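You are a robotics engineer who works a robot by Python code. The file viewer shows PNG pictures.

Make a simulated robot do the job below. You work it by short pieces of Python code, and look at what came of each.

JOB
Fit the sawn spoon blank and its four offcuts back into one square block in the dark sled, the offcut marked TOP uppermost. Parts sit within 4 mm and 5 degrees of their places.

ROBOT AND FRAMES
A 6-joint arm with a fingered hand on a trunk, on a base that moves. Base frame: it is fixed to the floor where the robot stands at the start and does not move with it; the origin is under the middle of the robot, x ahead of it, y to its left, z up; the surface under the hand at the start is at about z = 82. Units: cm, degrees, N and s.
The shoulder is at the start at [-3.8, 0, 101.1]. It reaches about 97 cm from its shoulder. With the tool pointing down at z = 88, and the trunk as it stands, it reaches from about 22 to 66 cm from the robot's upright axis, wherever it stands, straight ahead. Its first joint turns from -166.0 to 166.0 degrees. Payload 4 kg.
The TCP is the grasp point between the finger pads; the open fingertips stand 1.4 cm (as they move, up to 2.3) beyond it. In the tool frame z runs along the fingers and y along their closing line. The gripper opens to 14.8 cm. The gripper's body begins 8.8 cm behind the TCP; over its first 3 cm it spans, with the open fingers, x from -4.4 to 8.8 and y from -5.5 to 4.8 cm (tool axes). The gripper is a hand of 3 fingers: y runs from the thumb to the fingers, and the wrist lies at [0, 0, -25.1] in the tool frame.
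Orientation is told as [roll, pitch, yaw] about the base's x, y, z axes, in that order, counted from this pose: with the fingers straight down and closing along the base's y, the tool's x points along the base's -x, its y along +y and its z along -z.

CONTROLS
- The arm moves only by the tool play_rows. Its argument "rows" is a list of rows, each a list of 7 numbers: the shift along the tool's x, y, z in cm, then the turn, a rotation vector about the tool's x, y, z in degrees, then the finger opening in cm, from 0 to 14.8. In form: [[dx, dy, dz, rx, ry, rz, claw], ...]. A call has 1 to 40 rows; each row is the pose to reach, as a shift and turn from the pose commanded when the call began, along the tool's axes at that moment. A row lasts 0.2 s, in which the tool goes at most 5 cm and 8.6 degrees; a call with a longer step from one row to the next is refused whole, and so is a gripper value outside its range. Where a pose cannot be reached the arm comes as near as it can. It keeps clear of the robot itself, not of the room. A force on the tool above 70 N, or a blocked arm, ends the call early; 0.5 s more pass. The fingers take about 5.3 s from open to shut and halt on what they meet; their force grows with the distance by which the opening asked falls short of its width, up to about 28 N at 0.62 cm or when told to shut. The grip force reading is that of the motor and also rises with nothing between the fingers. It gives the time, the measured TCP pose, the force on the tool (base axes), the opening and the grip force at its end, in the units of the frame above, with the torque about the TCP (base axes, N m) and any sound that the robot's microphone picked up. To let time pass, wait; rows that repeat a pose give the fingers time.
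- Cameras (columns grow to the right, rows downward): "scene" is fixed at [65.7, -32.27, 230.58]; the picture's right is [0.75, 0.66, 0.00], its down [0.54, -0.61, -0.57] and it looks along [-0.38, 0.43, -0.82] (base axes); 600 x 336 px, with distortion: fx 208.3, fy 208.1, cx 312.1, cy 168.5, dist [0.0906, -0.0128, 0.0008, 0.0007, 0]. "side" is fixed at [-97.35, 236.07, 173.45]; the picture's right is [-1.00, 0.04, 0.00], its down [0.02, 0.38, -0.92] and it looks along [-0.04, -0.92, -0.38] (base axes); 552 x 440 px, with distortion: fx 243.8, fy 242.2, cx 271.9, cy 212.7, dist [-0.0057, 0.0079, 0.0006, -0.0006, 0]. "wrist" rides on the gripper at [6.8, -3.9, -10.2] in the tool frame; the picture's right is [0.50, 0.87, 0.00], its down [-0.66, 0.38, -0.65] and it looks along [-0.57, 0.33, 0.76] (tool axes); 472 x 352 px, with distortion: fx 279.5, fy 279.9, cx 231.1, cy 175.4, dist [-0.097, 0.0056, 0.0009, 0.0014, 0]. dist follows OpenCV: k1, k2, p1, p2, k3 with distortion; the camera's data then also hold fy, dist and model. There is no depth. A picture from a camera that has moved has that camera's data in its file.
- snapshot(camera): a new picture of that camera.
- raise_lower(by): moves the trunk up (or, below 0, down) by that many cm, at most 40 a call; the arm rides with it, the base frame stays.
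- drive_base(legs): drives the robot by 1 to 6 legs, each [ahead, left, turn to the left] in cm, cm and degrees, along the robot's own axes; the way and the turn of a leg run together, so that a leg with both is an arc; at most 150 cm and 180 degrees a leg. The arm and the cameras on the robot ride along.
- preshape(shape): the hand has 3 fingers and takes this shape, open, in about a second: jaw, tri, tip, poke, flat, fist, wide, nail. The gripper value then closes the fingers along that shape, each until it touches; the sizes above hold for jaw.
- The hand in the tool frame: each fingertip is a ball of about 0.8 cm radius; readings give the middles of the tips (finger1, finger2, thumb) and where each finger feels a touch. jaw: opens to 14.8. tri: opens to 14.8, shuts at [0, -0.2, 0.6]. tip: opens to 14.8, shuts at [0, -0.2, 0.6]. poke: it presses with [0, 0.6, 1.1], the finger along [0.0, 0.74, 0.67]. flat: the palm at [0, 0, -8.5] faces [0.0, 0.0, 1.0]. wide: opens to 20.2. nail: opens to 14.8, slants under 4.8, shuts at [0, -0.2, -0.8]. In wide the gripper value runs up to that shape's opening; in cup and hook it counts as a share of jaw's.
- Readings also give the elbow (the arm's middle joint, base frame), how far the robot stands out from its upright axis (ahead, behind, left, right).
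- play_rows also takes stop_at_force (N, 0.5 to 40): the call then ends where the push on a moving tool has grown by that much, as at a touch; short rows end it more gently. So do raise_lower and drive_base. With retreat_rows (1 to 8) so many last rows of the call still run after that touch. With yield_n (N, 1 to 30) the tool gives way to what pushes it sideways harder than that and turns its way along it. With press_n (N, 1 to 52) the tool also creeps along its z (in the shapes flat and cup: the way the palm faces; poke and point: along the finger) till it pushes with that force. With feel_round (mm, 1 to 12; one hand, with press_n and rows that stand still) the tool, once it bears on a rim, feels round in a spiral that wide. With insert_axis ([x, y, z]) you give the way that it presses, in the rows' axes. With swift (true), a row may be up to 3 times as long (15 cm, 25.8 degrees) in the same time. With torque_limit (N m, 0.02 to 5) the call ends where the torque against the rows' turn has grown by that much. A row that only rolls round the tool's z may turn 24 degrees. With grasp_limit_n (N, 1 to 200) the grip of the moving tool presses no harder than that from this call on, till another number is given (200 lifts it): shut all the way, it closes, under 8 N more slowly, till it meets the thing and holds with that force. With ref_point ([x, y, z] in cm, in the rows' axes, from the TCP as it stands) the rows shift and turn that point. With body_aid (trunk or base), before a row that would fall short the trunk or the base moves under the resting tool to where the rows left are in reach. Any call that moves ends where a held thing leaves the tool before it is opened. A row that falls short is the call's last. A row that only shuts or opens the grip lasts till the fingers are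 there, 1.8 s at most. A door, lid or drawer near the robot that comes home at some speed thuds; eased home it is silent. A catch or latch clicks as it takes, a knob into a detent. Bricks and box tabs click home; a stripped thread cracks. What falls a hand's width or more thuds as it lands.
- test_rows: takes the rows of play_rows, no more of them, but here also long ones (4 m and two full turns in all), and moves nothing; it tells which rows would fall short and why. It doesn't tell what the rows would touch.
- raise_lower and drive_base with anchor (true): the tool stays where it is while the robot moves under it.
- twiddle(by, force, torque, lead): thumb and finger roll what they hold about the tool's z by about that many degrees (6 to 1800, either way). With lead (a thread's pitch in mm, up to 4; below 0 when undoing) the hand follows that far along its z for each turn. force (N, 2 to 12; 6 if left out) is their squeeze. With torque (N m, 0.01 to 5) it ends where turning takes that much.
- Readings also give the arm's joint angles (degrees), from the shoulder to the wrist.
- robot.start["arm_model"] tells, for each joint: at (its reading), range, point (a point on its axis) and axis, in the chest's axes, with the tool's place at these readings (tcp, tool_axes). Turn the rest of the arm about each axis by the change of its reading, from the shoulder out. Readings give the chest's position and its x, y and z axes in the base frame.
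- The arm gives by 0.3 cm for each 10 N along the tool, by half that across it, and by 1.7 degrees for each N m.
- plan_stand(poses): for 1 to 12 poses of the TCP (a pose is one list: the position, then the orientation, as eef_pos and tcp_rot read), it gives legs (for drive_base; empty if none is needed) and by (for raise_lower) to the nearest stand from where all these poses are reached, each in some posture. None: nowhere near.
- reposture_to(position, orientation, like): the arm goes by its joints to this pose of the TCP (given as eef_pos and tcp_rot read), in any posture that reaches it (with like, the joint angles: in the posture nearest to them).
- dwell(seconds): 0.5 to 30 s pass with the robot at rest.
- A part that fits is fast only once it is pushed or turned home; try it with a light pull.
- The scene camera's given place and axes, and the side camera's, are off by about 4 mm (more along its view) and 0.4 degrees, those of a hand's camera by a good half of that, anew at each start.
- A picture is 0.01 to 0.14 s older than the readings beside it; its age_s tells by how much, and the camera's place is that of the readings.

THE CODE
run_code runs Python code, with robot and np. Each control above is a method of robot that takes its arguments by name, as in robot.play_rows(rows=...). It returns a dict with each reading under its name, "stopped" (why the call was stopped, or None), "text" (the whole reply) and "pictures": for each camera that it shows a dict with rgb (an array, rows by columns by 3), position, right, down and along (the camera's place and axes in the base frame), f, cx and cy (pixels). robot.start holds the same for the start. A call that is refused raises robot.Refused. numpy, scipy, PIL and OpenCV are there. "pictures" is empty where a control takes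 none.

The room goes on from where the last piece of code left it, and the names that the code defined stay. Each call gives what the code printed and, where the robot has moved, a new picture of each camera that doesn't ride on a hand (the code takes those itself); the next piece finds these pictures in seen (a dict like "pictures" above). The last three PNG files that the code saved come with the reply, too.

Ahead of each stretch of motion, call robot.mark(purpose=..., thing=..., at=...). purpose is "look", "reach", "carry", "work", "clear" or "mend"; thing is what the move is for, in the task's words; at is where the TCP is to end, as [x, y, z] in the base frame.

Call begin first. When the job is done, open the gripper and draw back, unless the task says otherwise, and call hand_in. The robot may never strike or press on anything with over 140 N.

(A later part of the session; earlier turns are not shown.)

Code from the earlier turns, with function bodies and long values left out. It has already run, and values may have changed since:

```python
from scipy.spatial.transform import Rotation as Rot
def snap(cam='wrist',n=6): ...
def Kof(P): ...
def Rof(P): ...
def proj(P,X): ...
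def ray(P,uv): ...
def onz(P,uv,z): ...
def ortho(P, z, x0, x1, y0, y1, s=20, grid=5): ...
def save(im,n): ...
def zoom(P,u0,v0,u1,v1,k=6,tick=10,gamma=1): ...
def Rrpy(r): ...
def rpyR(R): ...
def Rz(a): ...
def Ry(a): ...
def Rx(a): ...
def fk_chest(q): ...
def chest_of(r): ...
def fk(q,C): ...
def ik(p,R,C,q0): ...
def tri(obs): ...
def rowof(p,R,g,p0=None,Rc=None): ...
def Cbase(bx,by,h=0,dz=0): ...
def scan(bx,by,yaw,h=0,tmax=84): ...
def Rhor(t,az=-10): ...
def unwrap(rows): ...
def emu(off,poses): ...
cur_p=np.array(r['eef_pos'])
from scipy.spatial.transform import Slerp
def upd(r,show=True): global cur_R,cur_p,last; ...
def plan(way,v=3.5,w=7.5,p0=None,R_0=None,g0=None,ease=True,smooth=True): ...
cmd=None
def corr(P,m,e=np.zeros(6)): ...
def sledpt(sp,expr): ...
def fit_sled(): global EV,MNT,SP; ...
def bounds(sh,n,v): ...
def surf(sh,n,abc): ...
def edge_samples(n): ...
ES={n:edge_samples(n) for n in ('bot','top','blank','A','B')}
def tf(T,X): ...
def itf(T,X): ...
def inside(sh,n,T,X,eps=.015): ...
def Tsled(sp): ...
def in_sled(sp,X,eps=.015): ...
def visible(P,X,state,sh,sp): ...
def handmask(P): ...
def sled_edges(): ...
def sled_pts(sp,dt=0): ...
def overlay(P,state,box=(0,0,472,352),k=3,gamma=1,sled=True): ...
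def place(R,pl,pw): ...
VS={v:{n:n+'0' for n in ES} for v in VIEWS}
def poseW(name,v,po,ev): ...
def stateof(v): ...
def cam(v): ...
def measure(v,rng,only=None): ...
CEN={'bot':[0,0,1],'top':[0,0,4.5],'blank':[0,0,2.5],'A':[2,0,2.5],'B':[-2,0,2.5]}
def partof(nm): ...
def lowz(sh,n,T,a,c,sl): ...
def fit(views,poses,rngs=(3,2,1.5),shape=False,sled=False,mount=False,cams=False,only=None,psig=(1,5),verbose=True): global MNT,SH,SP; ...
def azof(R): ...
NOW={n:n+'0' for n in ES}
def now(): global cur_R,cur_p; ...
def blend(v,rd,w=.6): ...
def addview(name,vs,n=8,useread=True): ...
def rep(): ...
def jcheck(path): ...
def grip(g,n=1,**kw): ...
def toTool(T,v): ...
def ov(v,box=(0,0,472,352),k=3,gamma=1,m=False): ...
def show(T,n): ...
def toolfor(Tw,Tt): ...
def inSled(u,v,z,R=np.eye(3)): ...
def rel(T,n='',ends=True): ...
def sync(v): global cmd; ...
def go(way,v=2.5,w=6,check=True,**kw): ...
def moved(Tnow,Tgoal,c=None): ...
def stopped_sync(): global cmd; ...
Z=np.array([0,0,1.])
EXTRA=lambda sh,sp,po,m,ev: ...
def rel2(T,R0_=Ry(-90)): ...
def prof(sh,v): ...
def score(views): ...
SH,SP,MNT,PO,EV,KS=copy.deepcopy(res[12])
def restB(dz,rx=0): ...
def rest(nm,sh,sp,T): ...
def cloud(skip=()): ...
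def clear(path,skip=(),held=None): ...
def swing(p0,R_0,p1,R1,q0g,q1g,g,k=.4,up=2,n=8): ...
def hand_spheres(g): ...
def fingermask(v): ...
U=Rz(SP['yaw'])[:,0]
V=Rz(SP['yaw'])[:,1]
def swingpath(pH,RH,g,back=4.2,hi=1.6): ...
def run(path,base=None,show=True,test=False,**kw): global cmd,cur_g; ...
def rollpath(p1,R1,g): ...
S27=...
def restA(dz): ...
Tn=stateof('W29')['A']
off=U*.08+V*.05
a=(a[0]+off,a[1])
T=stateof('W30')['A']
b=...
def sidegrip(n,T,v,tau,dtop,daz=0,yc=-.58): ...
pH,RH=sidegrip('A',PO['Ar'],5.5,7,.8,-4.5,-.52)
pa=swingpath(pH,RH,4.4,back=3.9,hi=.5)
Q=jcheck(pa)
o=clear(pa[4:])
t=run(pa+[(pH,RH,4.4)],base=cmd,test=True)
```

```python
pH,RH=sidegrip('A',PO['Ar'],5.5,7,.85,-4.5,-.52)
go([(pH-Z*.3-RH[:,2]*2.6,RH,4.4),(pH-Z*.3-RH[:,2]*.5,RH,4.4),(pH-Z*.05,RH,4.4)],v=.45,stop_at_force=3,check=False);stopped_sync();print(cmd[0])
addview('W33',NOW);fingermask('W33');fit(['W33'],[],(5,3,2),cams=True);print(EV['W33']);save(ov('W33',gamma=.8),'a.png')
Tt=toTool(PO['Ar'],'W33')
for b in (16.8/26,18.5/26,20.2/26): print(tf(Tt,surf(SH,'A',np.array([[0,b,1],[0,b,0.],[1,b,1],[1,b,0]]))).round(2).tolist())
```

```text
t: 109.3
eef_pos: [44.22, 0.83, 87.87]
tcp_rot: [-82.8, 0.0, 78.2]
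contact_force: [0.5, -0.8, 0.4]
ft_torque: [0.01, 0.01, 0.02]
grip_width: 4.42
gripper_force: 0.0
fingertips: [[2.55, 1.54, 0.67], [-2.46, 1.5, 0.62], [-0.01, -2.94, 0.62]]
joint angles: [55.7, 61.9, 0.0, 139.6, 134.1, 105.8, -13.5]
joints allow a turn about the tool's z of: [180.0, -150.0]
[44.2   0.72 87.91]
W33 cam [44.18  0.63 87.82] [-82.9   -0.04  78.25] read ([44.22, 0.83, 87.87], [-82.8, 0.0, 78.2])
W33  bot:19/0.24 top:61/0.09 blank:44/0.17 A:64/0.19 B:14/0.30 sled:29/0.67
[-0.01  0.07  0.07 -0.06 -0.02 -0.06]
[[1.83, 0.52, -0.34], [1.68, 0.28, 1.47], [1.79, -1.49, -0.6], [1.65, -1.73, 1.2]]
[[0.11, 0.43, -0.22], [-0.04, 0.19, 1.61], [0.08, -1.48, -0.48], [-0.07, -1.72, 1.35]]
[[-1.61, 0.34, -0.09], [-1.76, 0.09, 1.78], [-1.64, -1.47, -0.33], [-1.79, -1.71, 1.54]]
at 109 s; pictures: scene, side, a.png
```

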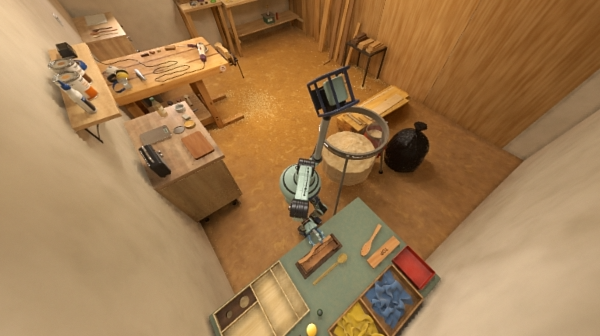

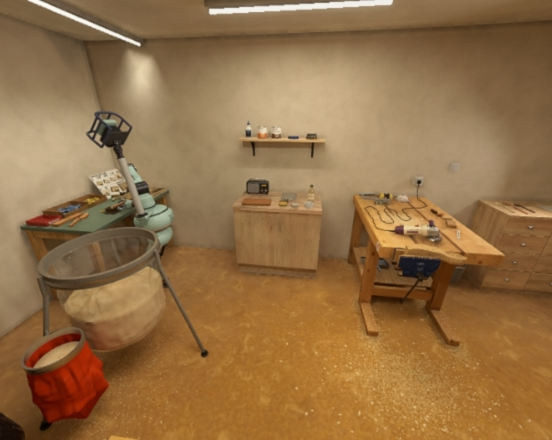

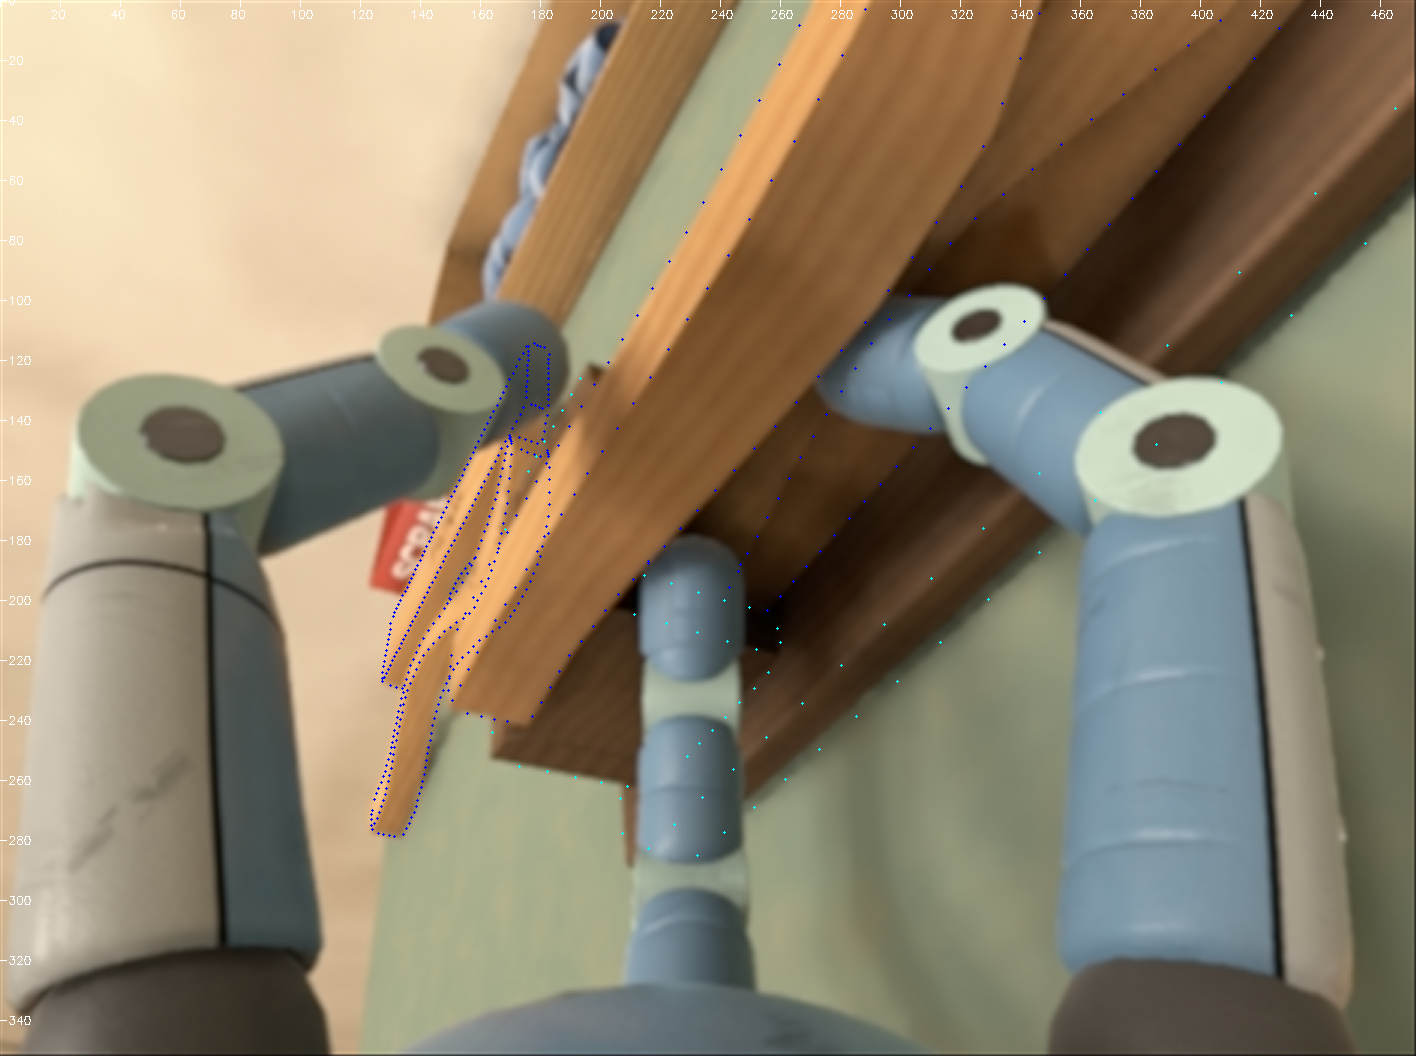

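```python
grip(2.0,1)
addview('W34',NOW);fingermask('W34');EV['W34']=EV['W33'].copy()
PO['A@d']=toTool(PO['Ar'],'W34');NOW['A']='A@d';VS['W34']=dict(NOW)
fit(['W34'],['A@d'],(8,5,3,2,1.5),only=['A'],psig=(.3,3));rel2(stateof('W34')['A']);save(ov('W34',gamma=.8),'b.png');show(PO['A@d'],'A@d')
p1,R1=toolfor(inSled(-.1,-.05,87.7),PO['A@d']);print(p1,rpyR(R1))
def rollpath(p1,R1,g):
    sl=Slerp([0,1],Rot.from_matrix([cmd[1],R1]));p0=cmd[0]
    W=[(p0+[0,0,2.2],sl(.06).as_matrix(),g),((p0+p1)/2*[1,1,0]+[0,0,p1[2]+1.5],sl(.5).as_matrix(),g),(p1+[0,0,1.],sl(.93).as_matrix(),g),(p1,R1,g)]
    return plan(W,v=.7,w=4.5,p0=cmd[0],R_0=cmd[1])
pa=rollpath(p1,R1,2.0);Q=jcheck(pa);o=clear(pa[2:],held='A@d');t=run(pa,base=cmd,test=True);print(t)
if t.startswith('every') and min(o['held-sled'][2:])>.6 and last['gripper_force']>10 and '-,' not in last['text'].split('touch')[1].split('\n')[0]:
    robot.mark(purpose='carry',thing='far side offcut',at=(p1-[0,0,4.3]).tolist())
    run(pa,base=cmd);print(cmd[0],rpyR(cmd[1]))
    PO['A@e']=PO['A@d'];NOW['A']='A@e'
    addview('W35',NOW);fingermask('W35')
    fit(['W35'],['A@e'],(10,6),only=['A'],psig=(.2,2),verbose=False)
    sd=fit(['W35'],['A@e'],(4,3,2,1.5),cams=True,psig=(.2,2));rel(stateof('W35')['A']);show(PO['A@e'],'A@e');print([round(float(sd[('A@e',i)]),2) for i in range(6)],EV['W35']);save(ov('W35',gamma=.8),'a.png')
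```

```text
t: 110.4
eef_pos: [44.23, 0.83, 87.9]
tcp_rot: [-82.9, -0.1, 78.3]
contact_force: [-1.3, 0.8, 1.0]
mean force: [0.14, -0.18, 0.77]
ft_torque: [0.0, -0.01, -0.03]
grip_width: 2.59
gripper_force: 12.3
fingertips: [[0.88, 0.77, 0.19], [-0.83, 0.76, 0.15], [-0.07, -2.18, 0.61]]
touch: [[0.92, 0.31, 0.2], [-0.87, 0.21, 0.18], [0.14, -1.75, 0.52]]
joint angles: [55.7, 61.9, 0.0, 139.6, 134.1, 105.9, -13.5]
joints allow a turn about the tool's z of: [180.0, -150.0]
W34 cam [44.19  0.64 87.86] [-82.96  -0.06  78.25] read ([44.23, 0.83, 87.9], [-82.9, -0.1, 78.3])
W34  A:49/0.14
origin [-1.42 -0.85 86.3 ] euler [-0.56  8.9   3.9 ]
A@d centre [ 5.63 -0.86  1.09] origin [5.47 1.21 3.52] euler [-175.14   -1.72  -91.46]
[50.09  0.74 90.78] [-1.84  4.81 77.87]
joints min [ 31.  19.   0. 108.   0.  12. -14.] max [ 56.  62.   0. 147. 142. 106. 162.] step [ 2.   5.3  0.   4.1 38.6  9.  39.7] rows 21
bot min 2.51 at 0 end 4.05
top min 23.23 at 18 end 23.23
blank min 20.13 at 18 end 20.13
B min 0.90 at 0 end 2.37
sled min 1.71 at 0 end 3.31
table min 4.71 at 0 end 7.20
held-bot min 3.56 at 0 end 4.06
held-top min 21.02 at 18 end 21.02
held-blank min 16.75 at 18 end 16.75
held-B min 1.71 at 0 end 2.90
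held-sled min 1.20 at 18 end 1.20
held-table min 6.65 at 18 end 6.65
every row is in reach
t: 115.1
eef_pos: [50.11, 0.67, 90.75]
tcp_rot: [-1.8, 4.7, 78.1]
contact_force: [0.5, -0.1, -0.9]
ft_torque: [0.04, 0.03, -0.02]
grip_width: 2.54
gripper_force: 12.2
fingertips: [[0.99, 0.65, 0.33], [-0.9, 0.71, 0.21], [0.09, -2.34, 0.64]]
touch: [[0.96, 0.08, 0.43], [-0.92, 0.12, 0.5], [-0.05, -1.82, 0.57]]
joint angles: [30.8, 27.6, 0.0, 108.2, 0.0, 34.2, 161.9]
joints allow a turn about the tool's z of: [10.0, -330.0]
[50.09  0.74 90.78] [-1.84  4.81 77.87]
W35 cam [50.11  0.71 90.65] [-1.76  4.91 77.97] read ([50.11, 0.67, 90.75], [-1.8, 4.7, 78.1])
W35  bot:23/0.16 blank:5/0.10 A:45/0.33 B:22/0.18 sled:23/0.52
 in sled: origin [-0.14 -0.2   4.07] euler [ 2.48  0.37 -0.8 ]
A@e centre [ 5.83 -0.79  1.36] origin [5.53 1.3  3.76] euler [-172.69   -2.09  -90.56]
[0.12, 0.03, 0.11, 0.56, 0.72, 0.19] [-0.   -0.01  0.05  0.03 -0.02  0.05]
at 115 s; pictures: scene, side, b.png, a.png
```

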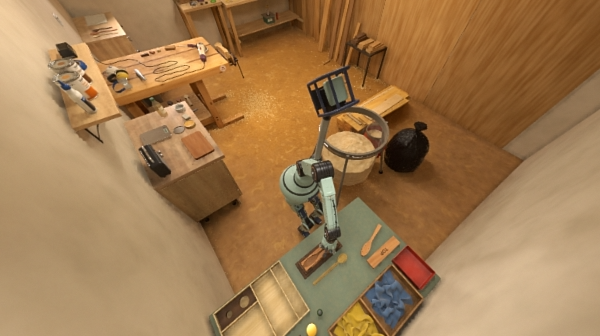

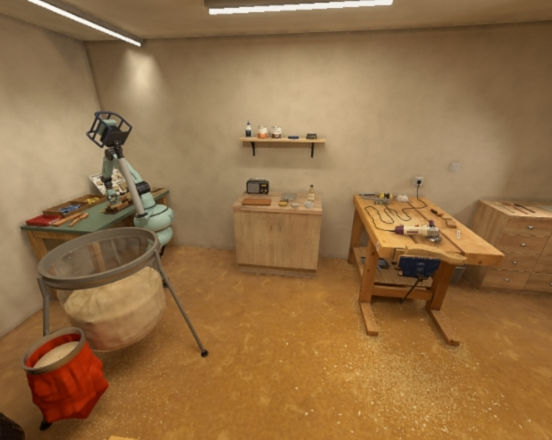

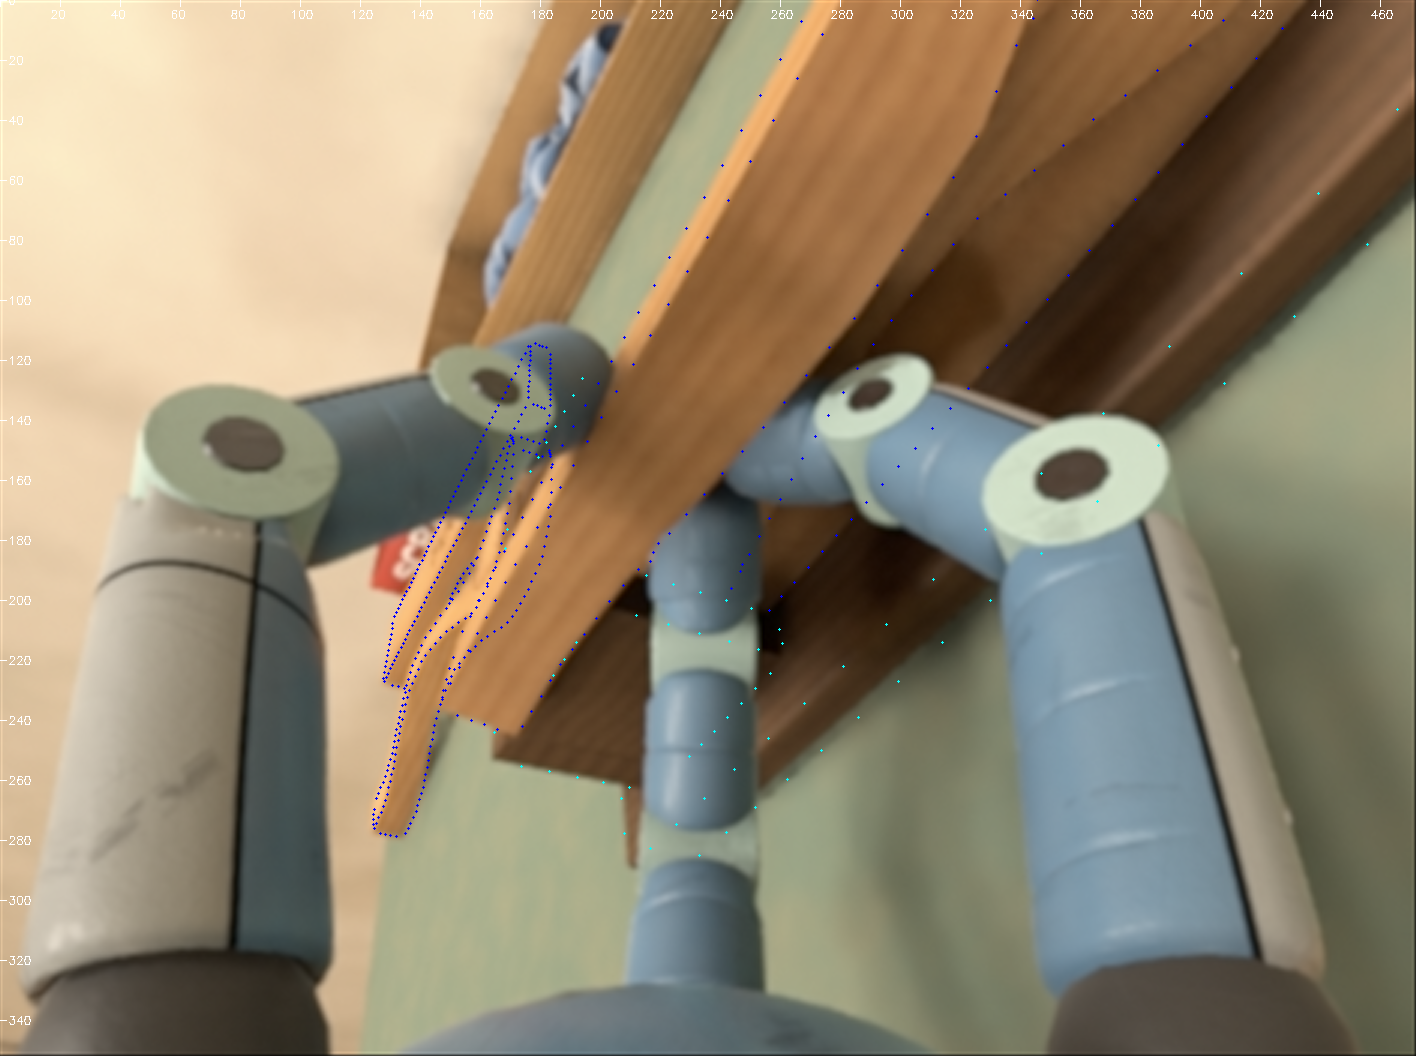

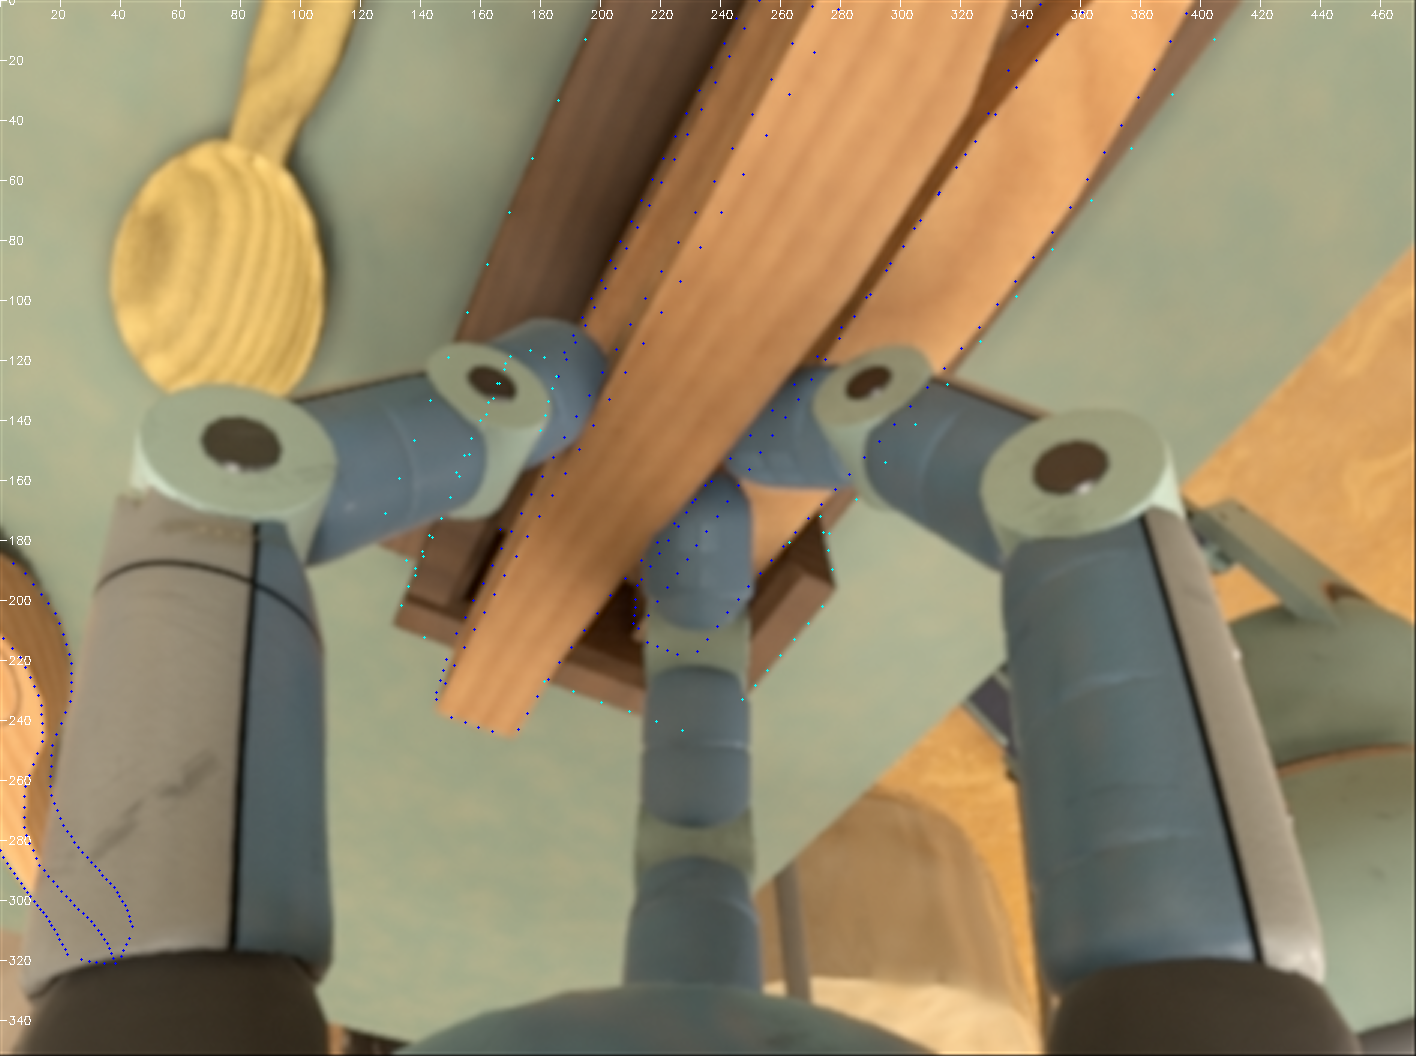

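```python
def fitq(v,n):
    M=measure(v,1.5,[n])[n];idx,uv,nr,w=M;e=np.abs(((proj(cam(v),tf(stateof(v)[n],surf(SH,n,ES[n][0])[idx]))-uv)*nr).sum(1));return float((w*np.exp(-(e/.5)**2)).sum())
def multistart(v,nm,T0,N=14,st=.08,sr=.7,psig=(.15,1.5)):
    n=partof(nm);rs=np.random.RandomState(0);out=[]
    for i in range(N):
        dR=Rot.from_rotvec(rs.randn(3)*sr*(i>0),degrees=True).as_matrix();c=np.zeros(3) if '@' in nm else tf(T0,np.array(CEN[n]))
        PO[nm]=(c+dR@(T0[0]-c)+rs.randn(3)*st*(i>0),dR@T0[1])
        fit([v],[nm],(3,2,1.5),only=[n],psig=psig,verbose=False);out.append((fitq(v,n),PO[nm]))
    out.sort(key=lambda a:-a[0])
    for q,T in out[:5]: PO[nm]=T;rel(stateof(v)[n],round(q,1))
    PO[nm]=out[0][1]
dR=Ry(-1.2);T0=(dR@PO['A@d'][0]+[0,-.12,.1],dR@PO['A@d'][1])
multistart('W35','A@e',T0)
save(ov('W35',(120,0,400,260),5,1),'a.png')
S35=snap('scene',8);save(np.vstack([ortho(S35,89,36,58,-25,15,28),ortho(S27,89,36,58,-25,15,28)]),'b.png')
```

```text
45.0 in sled: origin [ 0.14 -0.13  4.12] euler [1.55 0.09 0.79]
45.0 in sled: origin [ 0.14 -0.1   4.15] euler [1.31 0.21 0.81]
45.0 in sled: origin [ 0.14 -0.12  4.17] euler [1.24 0.17 0.84]
44.9 in sled: origin [ 0.14 -0.12  4.15] euler [1.39 0.22 0.8 ]
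44.8 in sled: origin [ 0.14 -0.1   4.15] euler [1.22 0.15 0.85]
at 115 s; pictures: a.png, b.png
```

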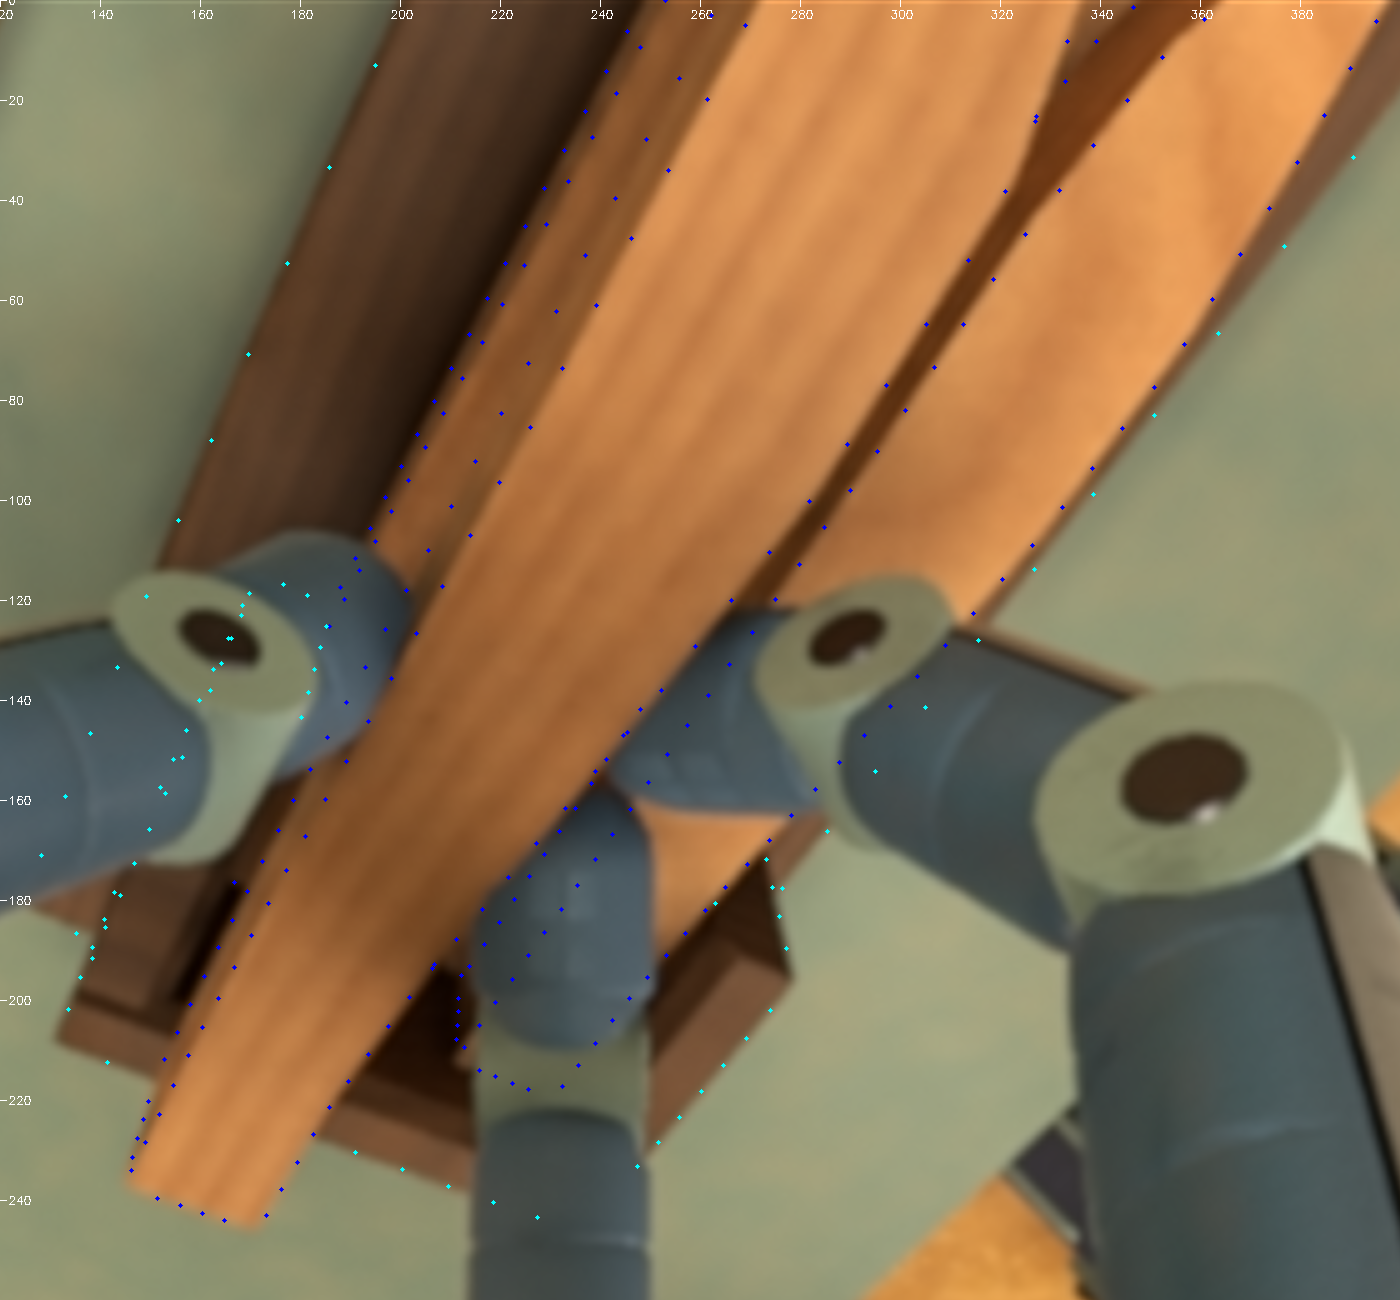

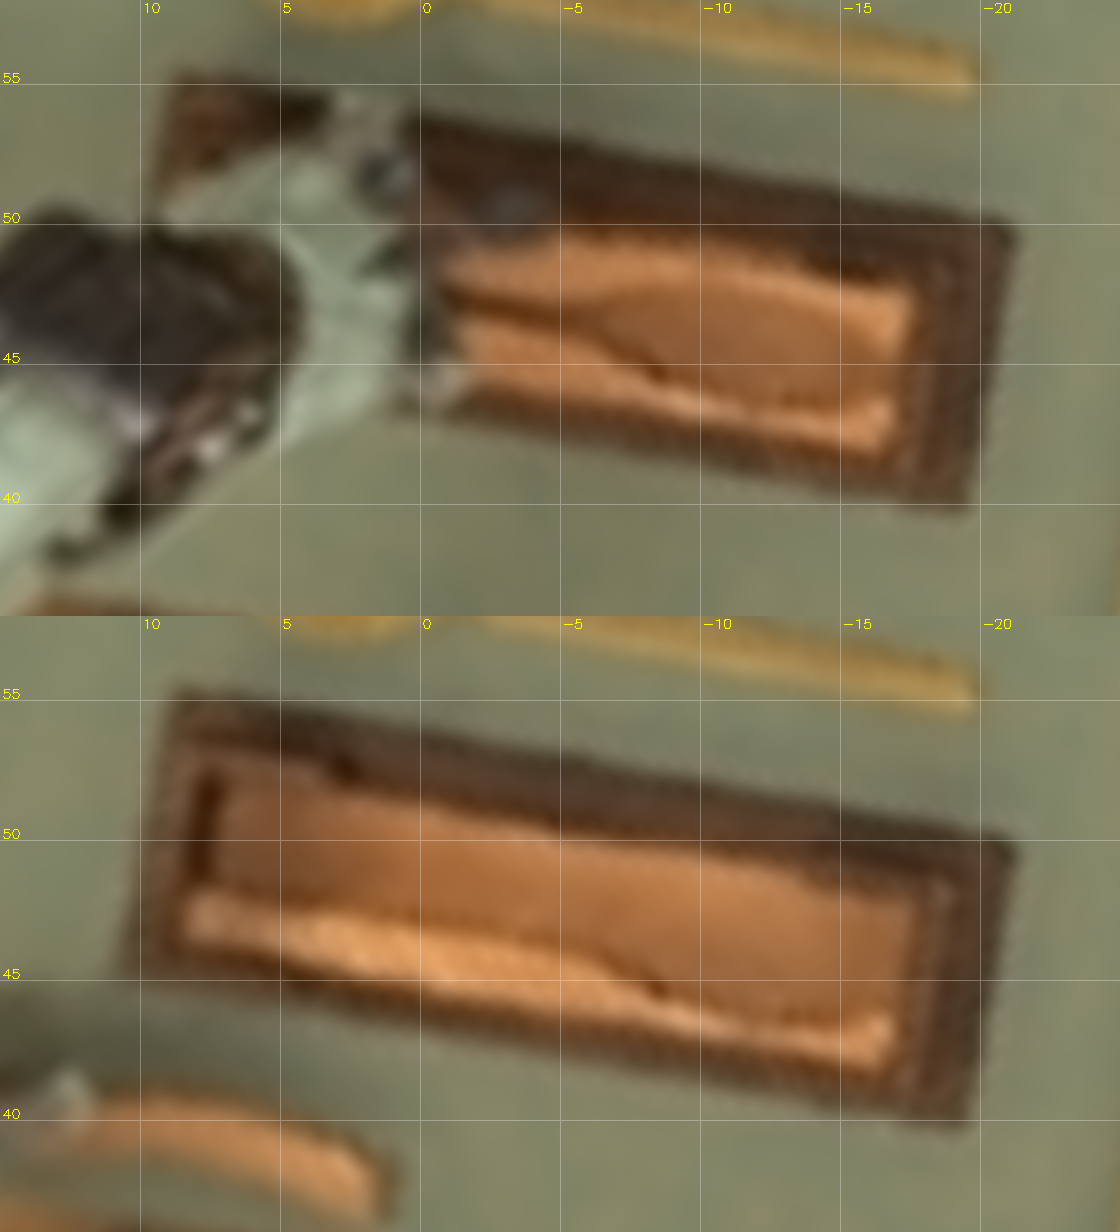

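```python
zb=SP['zb'];Tn=stateof('W35')['A']
Rq=Rz(-.2)@Rx(.2)
a=moved(Tn,inSled(-.1,-.08,zb+3.7,Rq));b=moved(Tn,inSled(-.05,-.08,zb+1.5,Rq));c=moved(Tn,inSled(.02,-.08,zb+.7,Rq))
pa=plan([(*a,2.0)],v=.2,w=.6,p0=cmd[0],R_0=cmd[1],ease=False)+plan([(*b,2.0),(*c,2.0)],v=.28,p0=a[0],R_0=a[1],ease=False,smooth=False)
jcheck(pa)
run(pa,base=cmd,stop_at_force=3);stopped_sync()
PO['A@f']=PO['A@e'];NOW['A']='A@f'
addview('W36',NOW);fingermask('W36')
fit(['W36'],[],(4,2.5),cams=True,only=['B','bot','sled'],verbose=False)
multistart('W36','A@f',PO['A@e'],N=8);save(ov('W36',gamma=.8),'a.png');show(PO['A@e'],'A@e');show(PO['A@f'],'A@f')
S36=snap('scene',8);save(ortho(S36,87.5,36,58,-25,15,28),'b.png')
```

```text
joints min [ 30.  28.   0. 108.  -3.  29. 162.] max [ 31.  31.   0. 109.   0.  34. 167.] step [0.3 0.3 0.  0.5 0.9 0.6 1.4] rows 14
STOPPED stopped in row 11: the force on the tool changed by as much as was asked; the commanded pose now lies on the row's line, as far along as the tool got
t: 117.8
eef_pos: [50.07, 0.75, 88.59]
tcp_rot: [-1.8, 5.9, 76.8]
contact_force: [-0.2, -3.6, 1.5]
ft_torque: [0.01, -0.02, -0.05]
grip_width: 2.56
gripper_force: 12.0
fingertips: [[1.08, 0.67, 0.32], [-0.9, 0.71, 0.21], [0.09, -2.34, 0.64]]
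touch: [[1.05, 0.12, 0.37], [-0.9, 0.13, 0.52], [-0.04, -1.84, 0.54]]
joint angles: [30.0, 29.7, 0.0, 109.1, -2.5, 30.9, 166.0]
joints allow a turn about the tool's z of: [0.0, -340.0]
stopped in row 11: the force on the tool changed by as much as was asked; the commanded pose now lies on the row's line, as far along as the tool got
W36 cam [49.97  0.8  88.68] [-1.95  6.03 76.92] read ([50.07, 0.75, 88.59], [-1.8, 5.9, 76.8])
46.8 in sled: origin [-0.03  0.02  2.13] euler [4.15 0.31 0.17]
46.3 in sled: origin [-0.02  0.01  2.22] euler [3.69 0.38 0.23]
46.2 in sled: origin [-0.03  0.04  2.07] euler [4.43 0.29 0.13]
46.0 in sled: origin [-0.02  0.01  2.22] euler [3.7  0.38 0.23]
37.6 in sled: origin [ 0.   -0.03  2.41] euler [2.11 0.43 0.41]
A@e centre [ 5.66 -1.06  1.29] origin [5.45 1.02 3.71] euler [-173.58   -1.68  -92.12]
A@f centre [ 5.68 -1.14  1.3 ] origin [5.33 0.96 3.69] euler [-169.8    -1.89  -92.69]
at 118 s; pictures: scene, side, a.png, b.png
```

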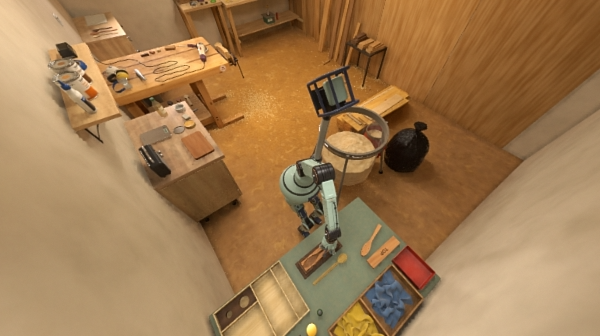

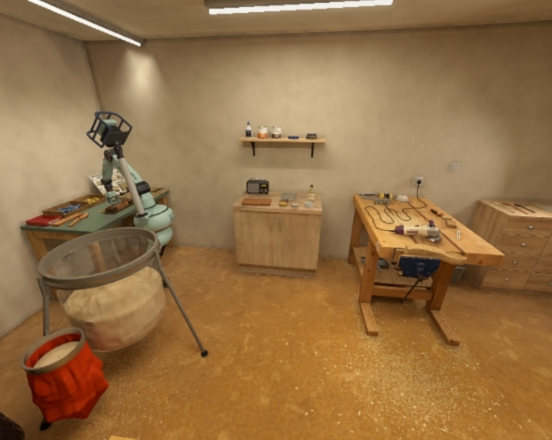

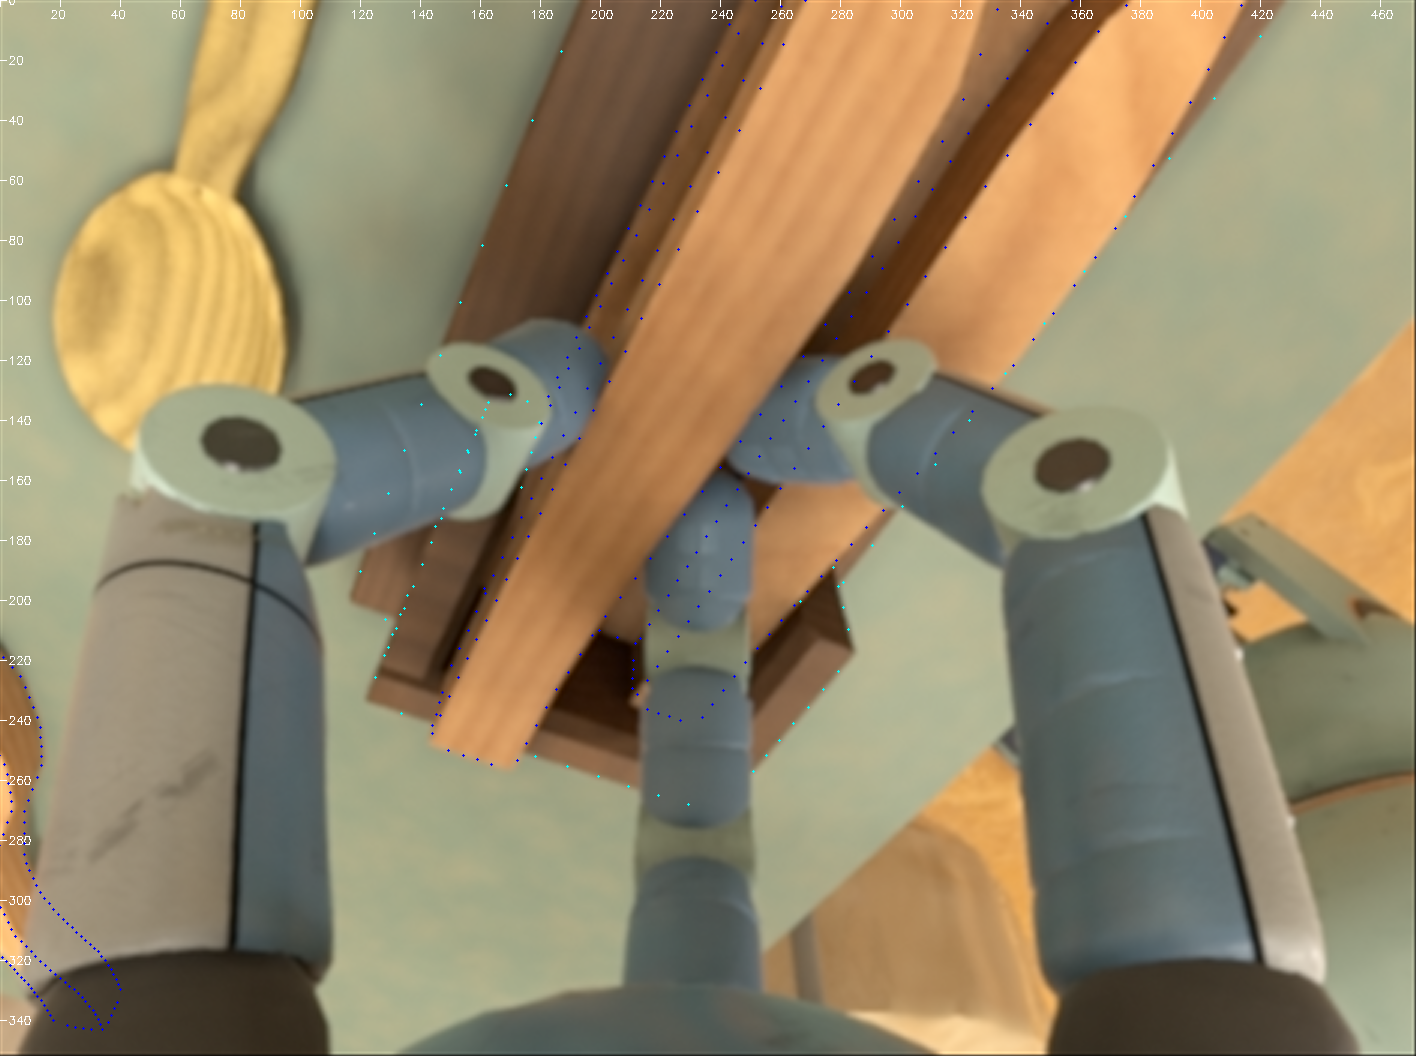

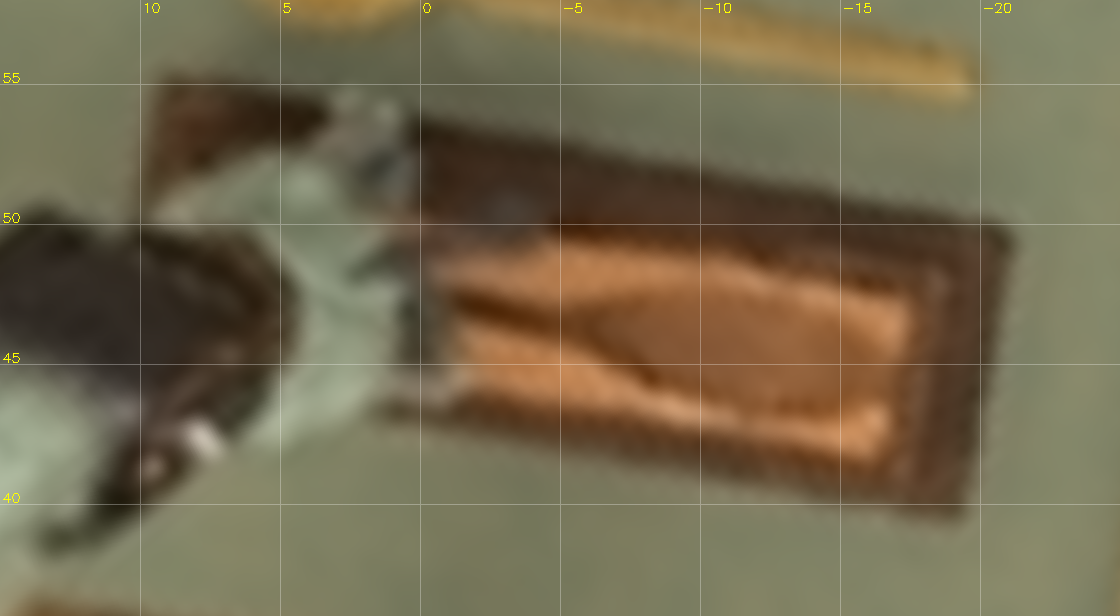

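```python
sync('W36');c0=cmd
pa=[(c0[0]-V*d-Z*e,c0[1],2.0) for d,e in((.13,0),(.26,0),(.27,.15),(.27,.35))]
run(pa,base=cmd)
PO['A@g']=PO['A@f'];NOW['A']='A@g'
addview('W37',NOW);fingermask('W37')
fit(['W37'],[],(4,2.5),cams=True,only=['B','bot','sled'],verbose=False)
dR=Rot.from_rotvec(.5*Rot.from_matrix(PO['A@e'][1]@PO['A@f'][1].T).as_rotvec()).as_matrix()
multistart('W37','A@g',((PO['A@e'][0]+PO['A@f'][0])/2,dR@PO['A@f'][1]),N=12,sr=1.);save(ov('W37',gamma=.8),'a.png');show(PO['A@g'],'A@g')
```

```text
t: 118.9
eef_pos: [49.99, 0.75, 88.33]
tcp_rot: [-2.0, 5.9, 76.9]
contact_force: [0.1, 0.0, -0.8]
ft_torque: [0.04, 0.02, -0.01]
grip_width: 2.55
gripper_force: 11.8
fingertips: [[1.08, 0.67, 0.32], [-0.87, 0.66, 0.32], [0.09, -2.34, 0.64]]
touch: [[1.07, 0.04, 0.46], [-0.9, 0.12, 0.46], [-0.08, -1.77, 0.54]]
joint angles: [30.1, 30.3, 0.0, 109.0, -2.6, 30.5, 165.8]
joints allow a turn about the tool's z of: [0.0, -340.0]
W37 cam [50.02  0.65 88.16] [-1.97  6.07 76.84] read ([49.99, 0.75, 88.33], [-2.0, 5.9, 76.9])
50.9 in sled: origin [-0.03 -0.04  1.39] euler [ 4.23 -0.07  0.31]
50.4 in sled: origin [-0.03 -0.05  1.42] euler [4.04 0.02 0.33]
50.3 in sled: origin [-0.03 -0.03  1.45] euler [3.84 0.15 0.34]
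49.7 in sled: origin [-0.03  0.    1.45] euler [3.65 0.07 0.38]
49.5 in sled: origin [-0.03 -0.06  1.46] euler [3.89 0.08 0.35]
A@g centre [ 5.61 -1.09  1.64] origin [5.26 1.   4.04] euler [-169.66   -1.65  -92.72]
at 119 s; pictures: scene, side, a.png
```

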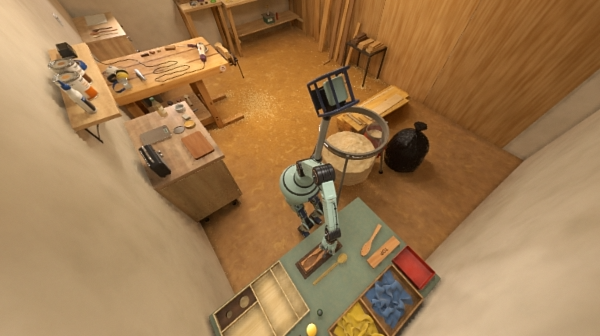

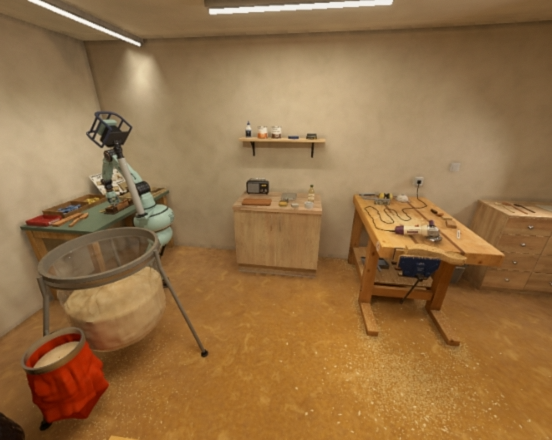

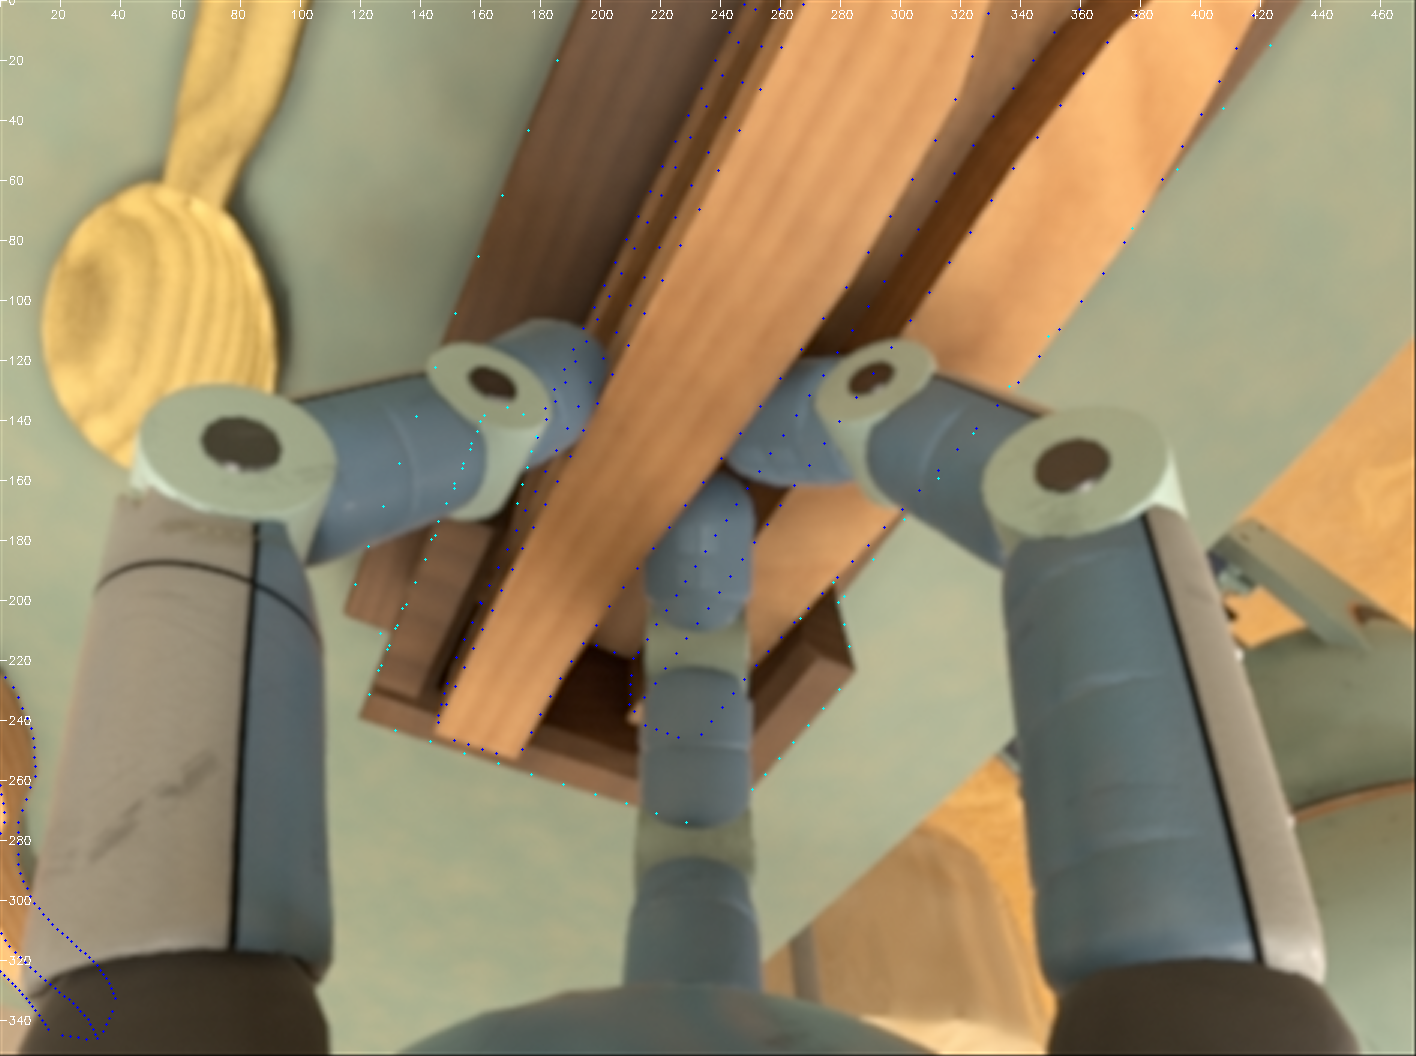

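```python
c0=cmd
pa=plan([(c0[0]+U*.1-V*.04-Z*.8,c0[1],2.0),(c0[0]+U*.12-V*.04-Z*2.0,c0[1],2.0)],v=.17,p0=c0[0],R_0=c0[1],ease=False,smooth=False)
run(pa,base=cmd,stop_at_force=4);stopped_sync()
PO['A@h']=PO['A@g'];NOW['A']='A@h'
addview('W38',NOW);fingermask('W38')
fit(['W38'],[],(4,2.5),cams=True,only=['B','bot','sled'],verbose=False)
multistart('W38','A@h',PO['A@e'],N=12,sr=1.);save(ov('W38',gamma=.8),'a.png');show(PO['A@h'],'A@h')
```

```text
STOPPED stopped in row 10: the force on the tool changed by as much as was asked; the commanded pose now lies on the row's line, as far along as the tool got
t: 121.3
eef_pos: [49.98, 0.7, 86.97]
tcp_rot: [-1.8, 6.1, 77.1]
contact_force: [1.7, 2.4, 1.8]
ft_torque: [0.0, -0.01, 0.06]
grip_width: 2.59
gripper_force: 12.5
fingertips: [[1.02, 0.67, 0.27], [-1.01, 0.74, 0.34], [0.09, -2.34, 0.64]]
touch: [[1.08, 0.37, 0.38], [-1.01, 0.19, 0.39], [-0.02, -1.77, 0.56]]
joint angles: [30.0, 31.8, 0.0, 108.8, -2.9, 29.2, 166.0]
joints allow a turn about the tool's z of: [0.0, -340.0]
stopped in row 10: the force on the tool changed by as much as was asked; the commanded pose now lies on the row's line, as far along as the tool got
W38 cam [50.03  0.53 86.96] [-1.87  6.23 77.04] read ([49.98, 0.7, 86.97], [-1.8, 6.1, 77.1])
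49.3 in sled: origin [ 0.03 -0.17  0.42] euler [1.57 0.26 0.26]
49.3 in sled: origin [ 0.03 -0.16  0.43] euler [1.47 0.26 0.28]
48.6 in sled: origin [ 0.03 -0.18  0.45] euler [1.45 0.36 0.28]
48.3 in sled: origin [ 0.03 -0.19  0.35] euler [2.08 0.06 0.19]
48.1 in sled: origin [ 0.03 -0.19  0.43] euler [1.59 0.24 0.26]
A@h centre [ 5.58 -1.09  1.39] origin [5.33 1.01 3.81] euler [-172.16   -1.85  -92.51]
at 121 s; pictures: scene, side, a.png
```

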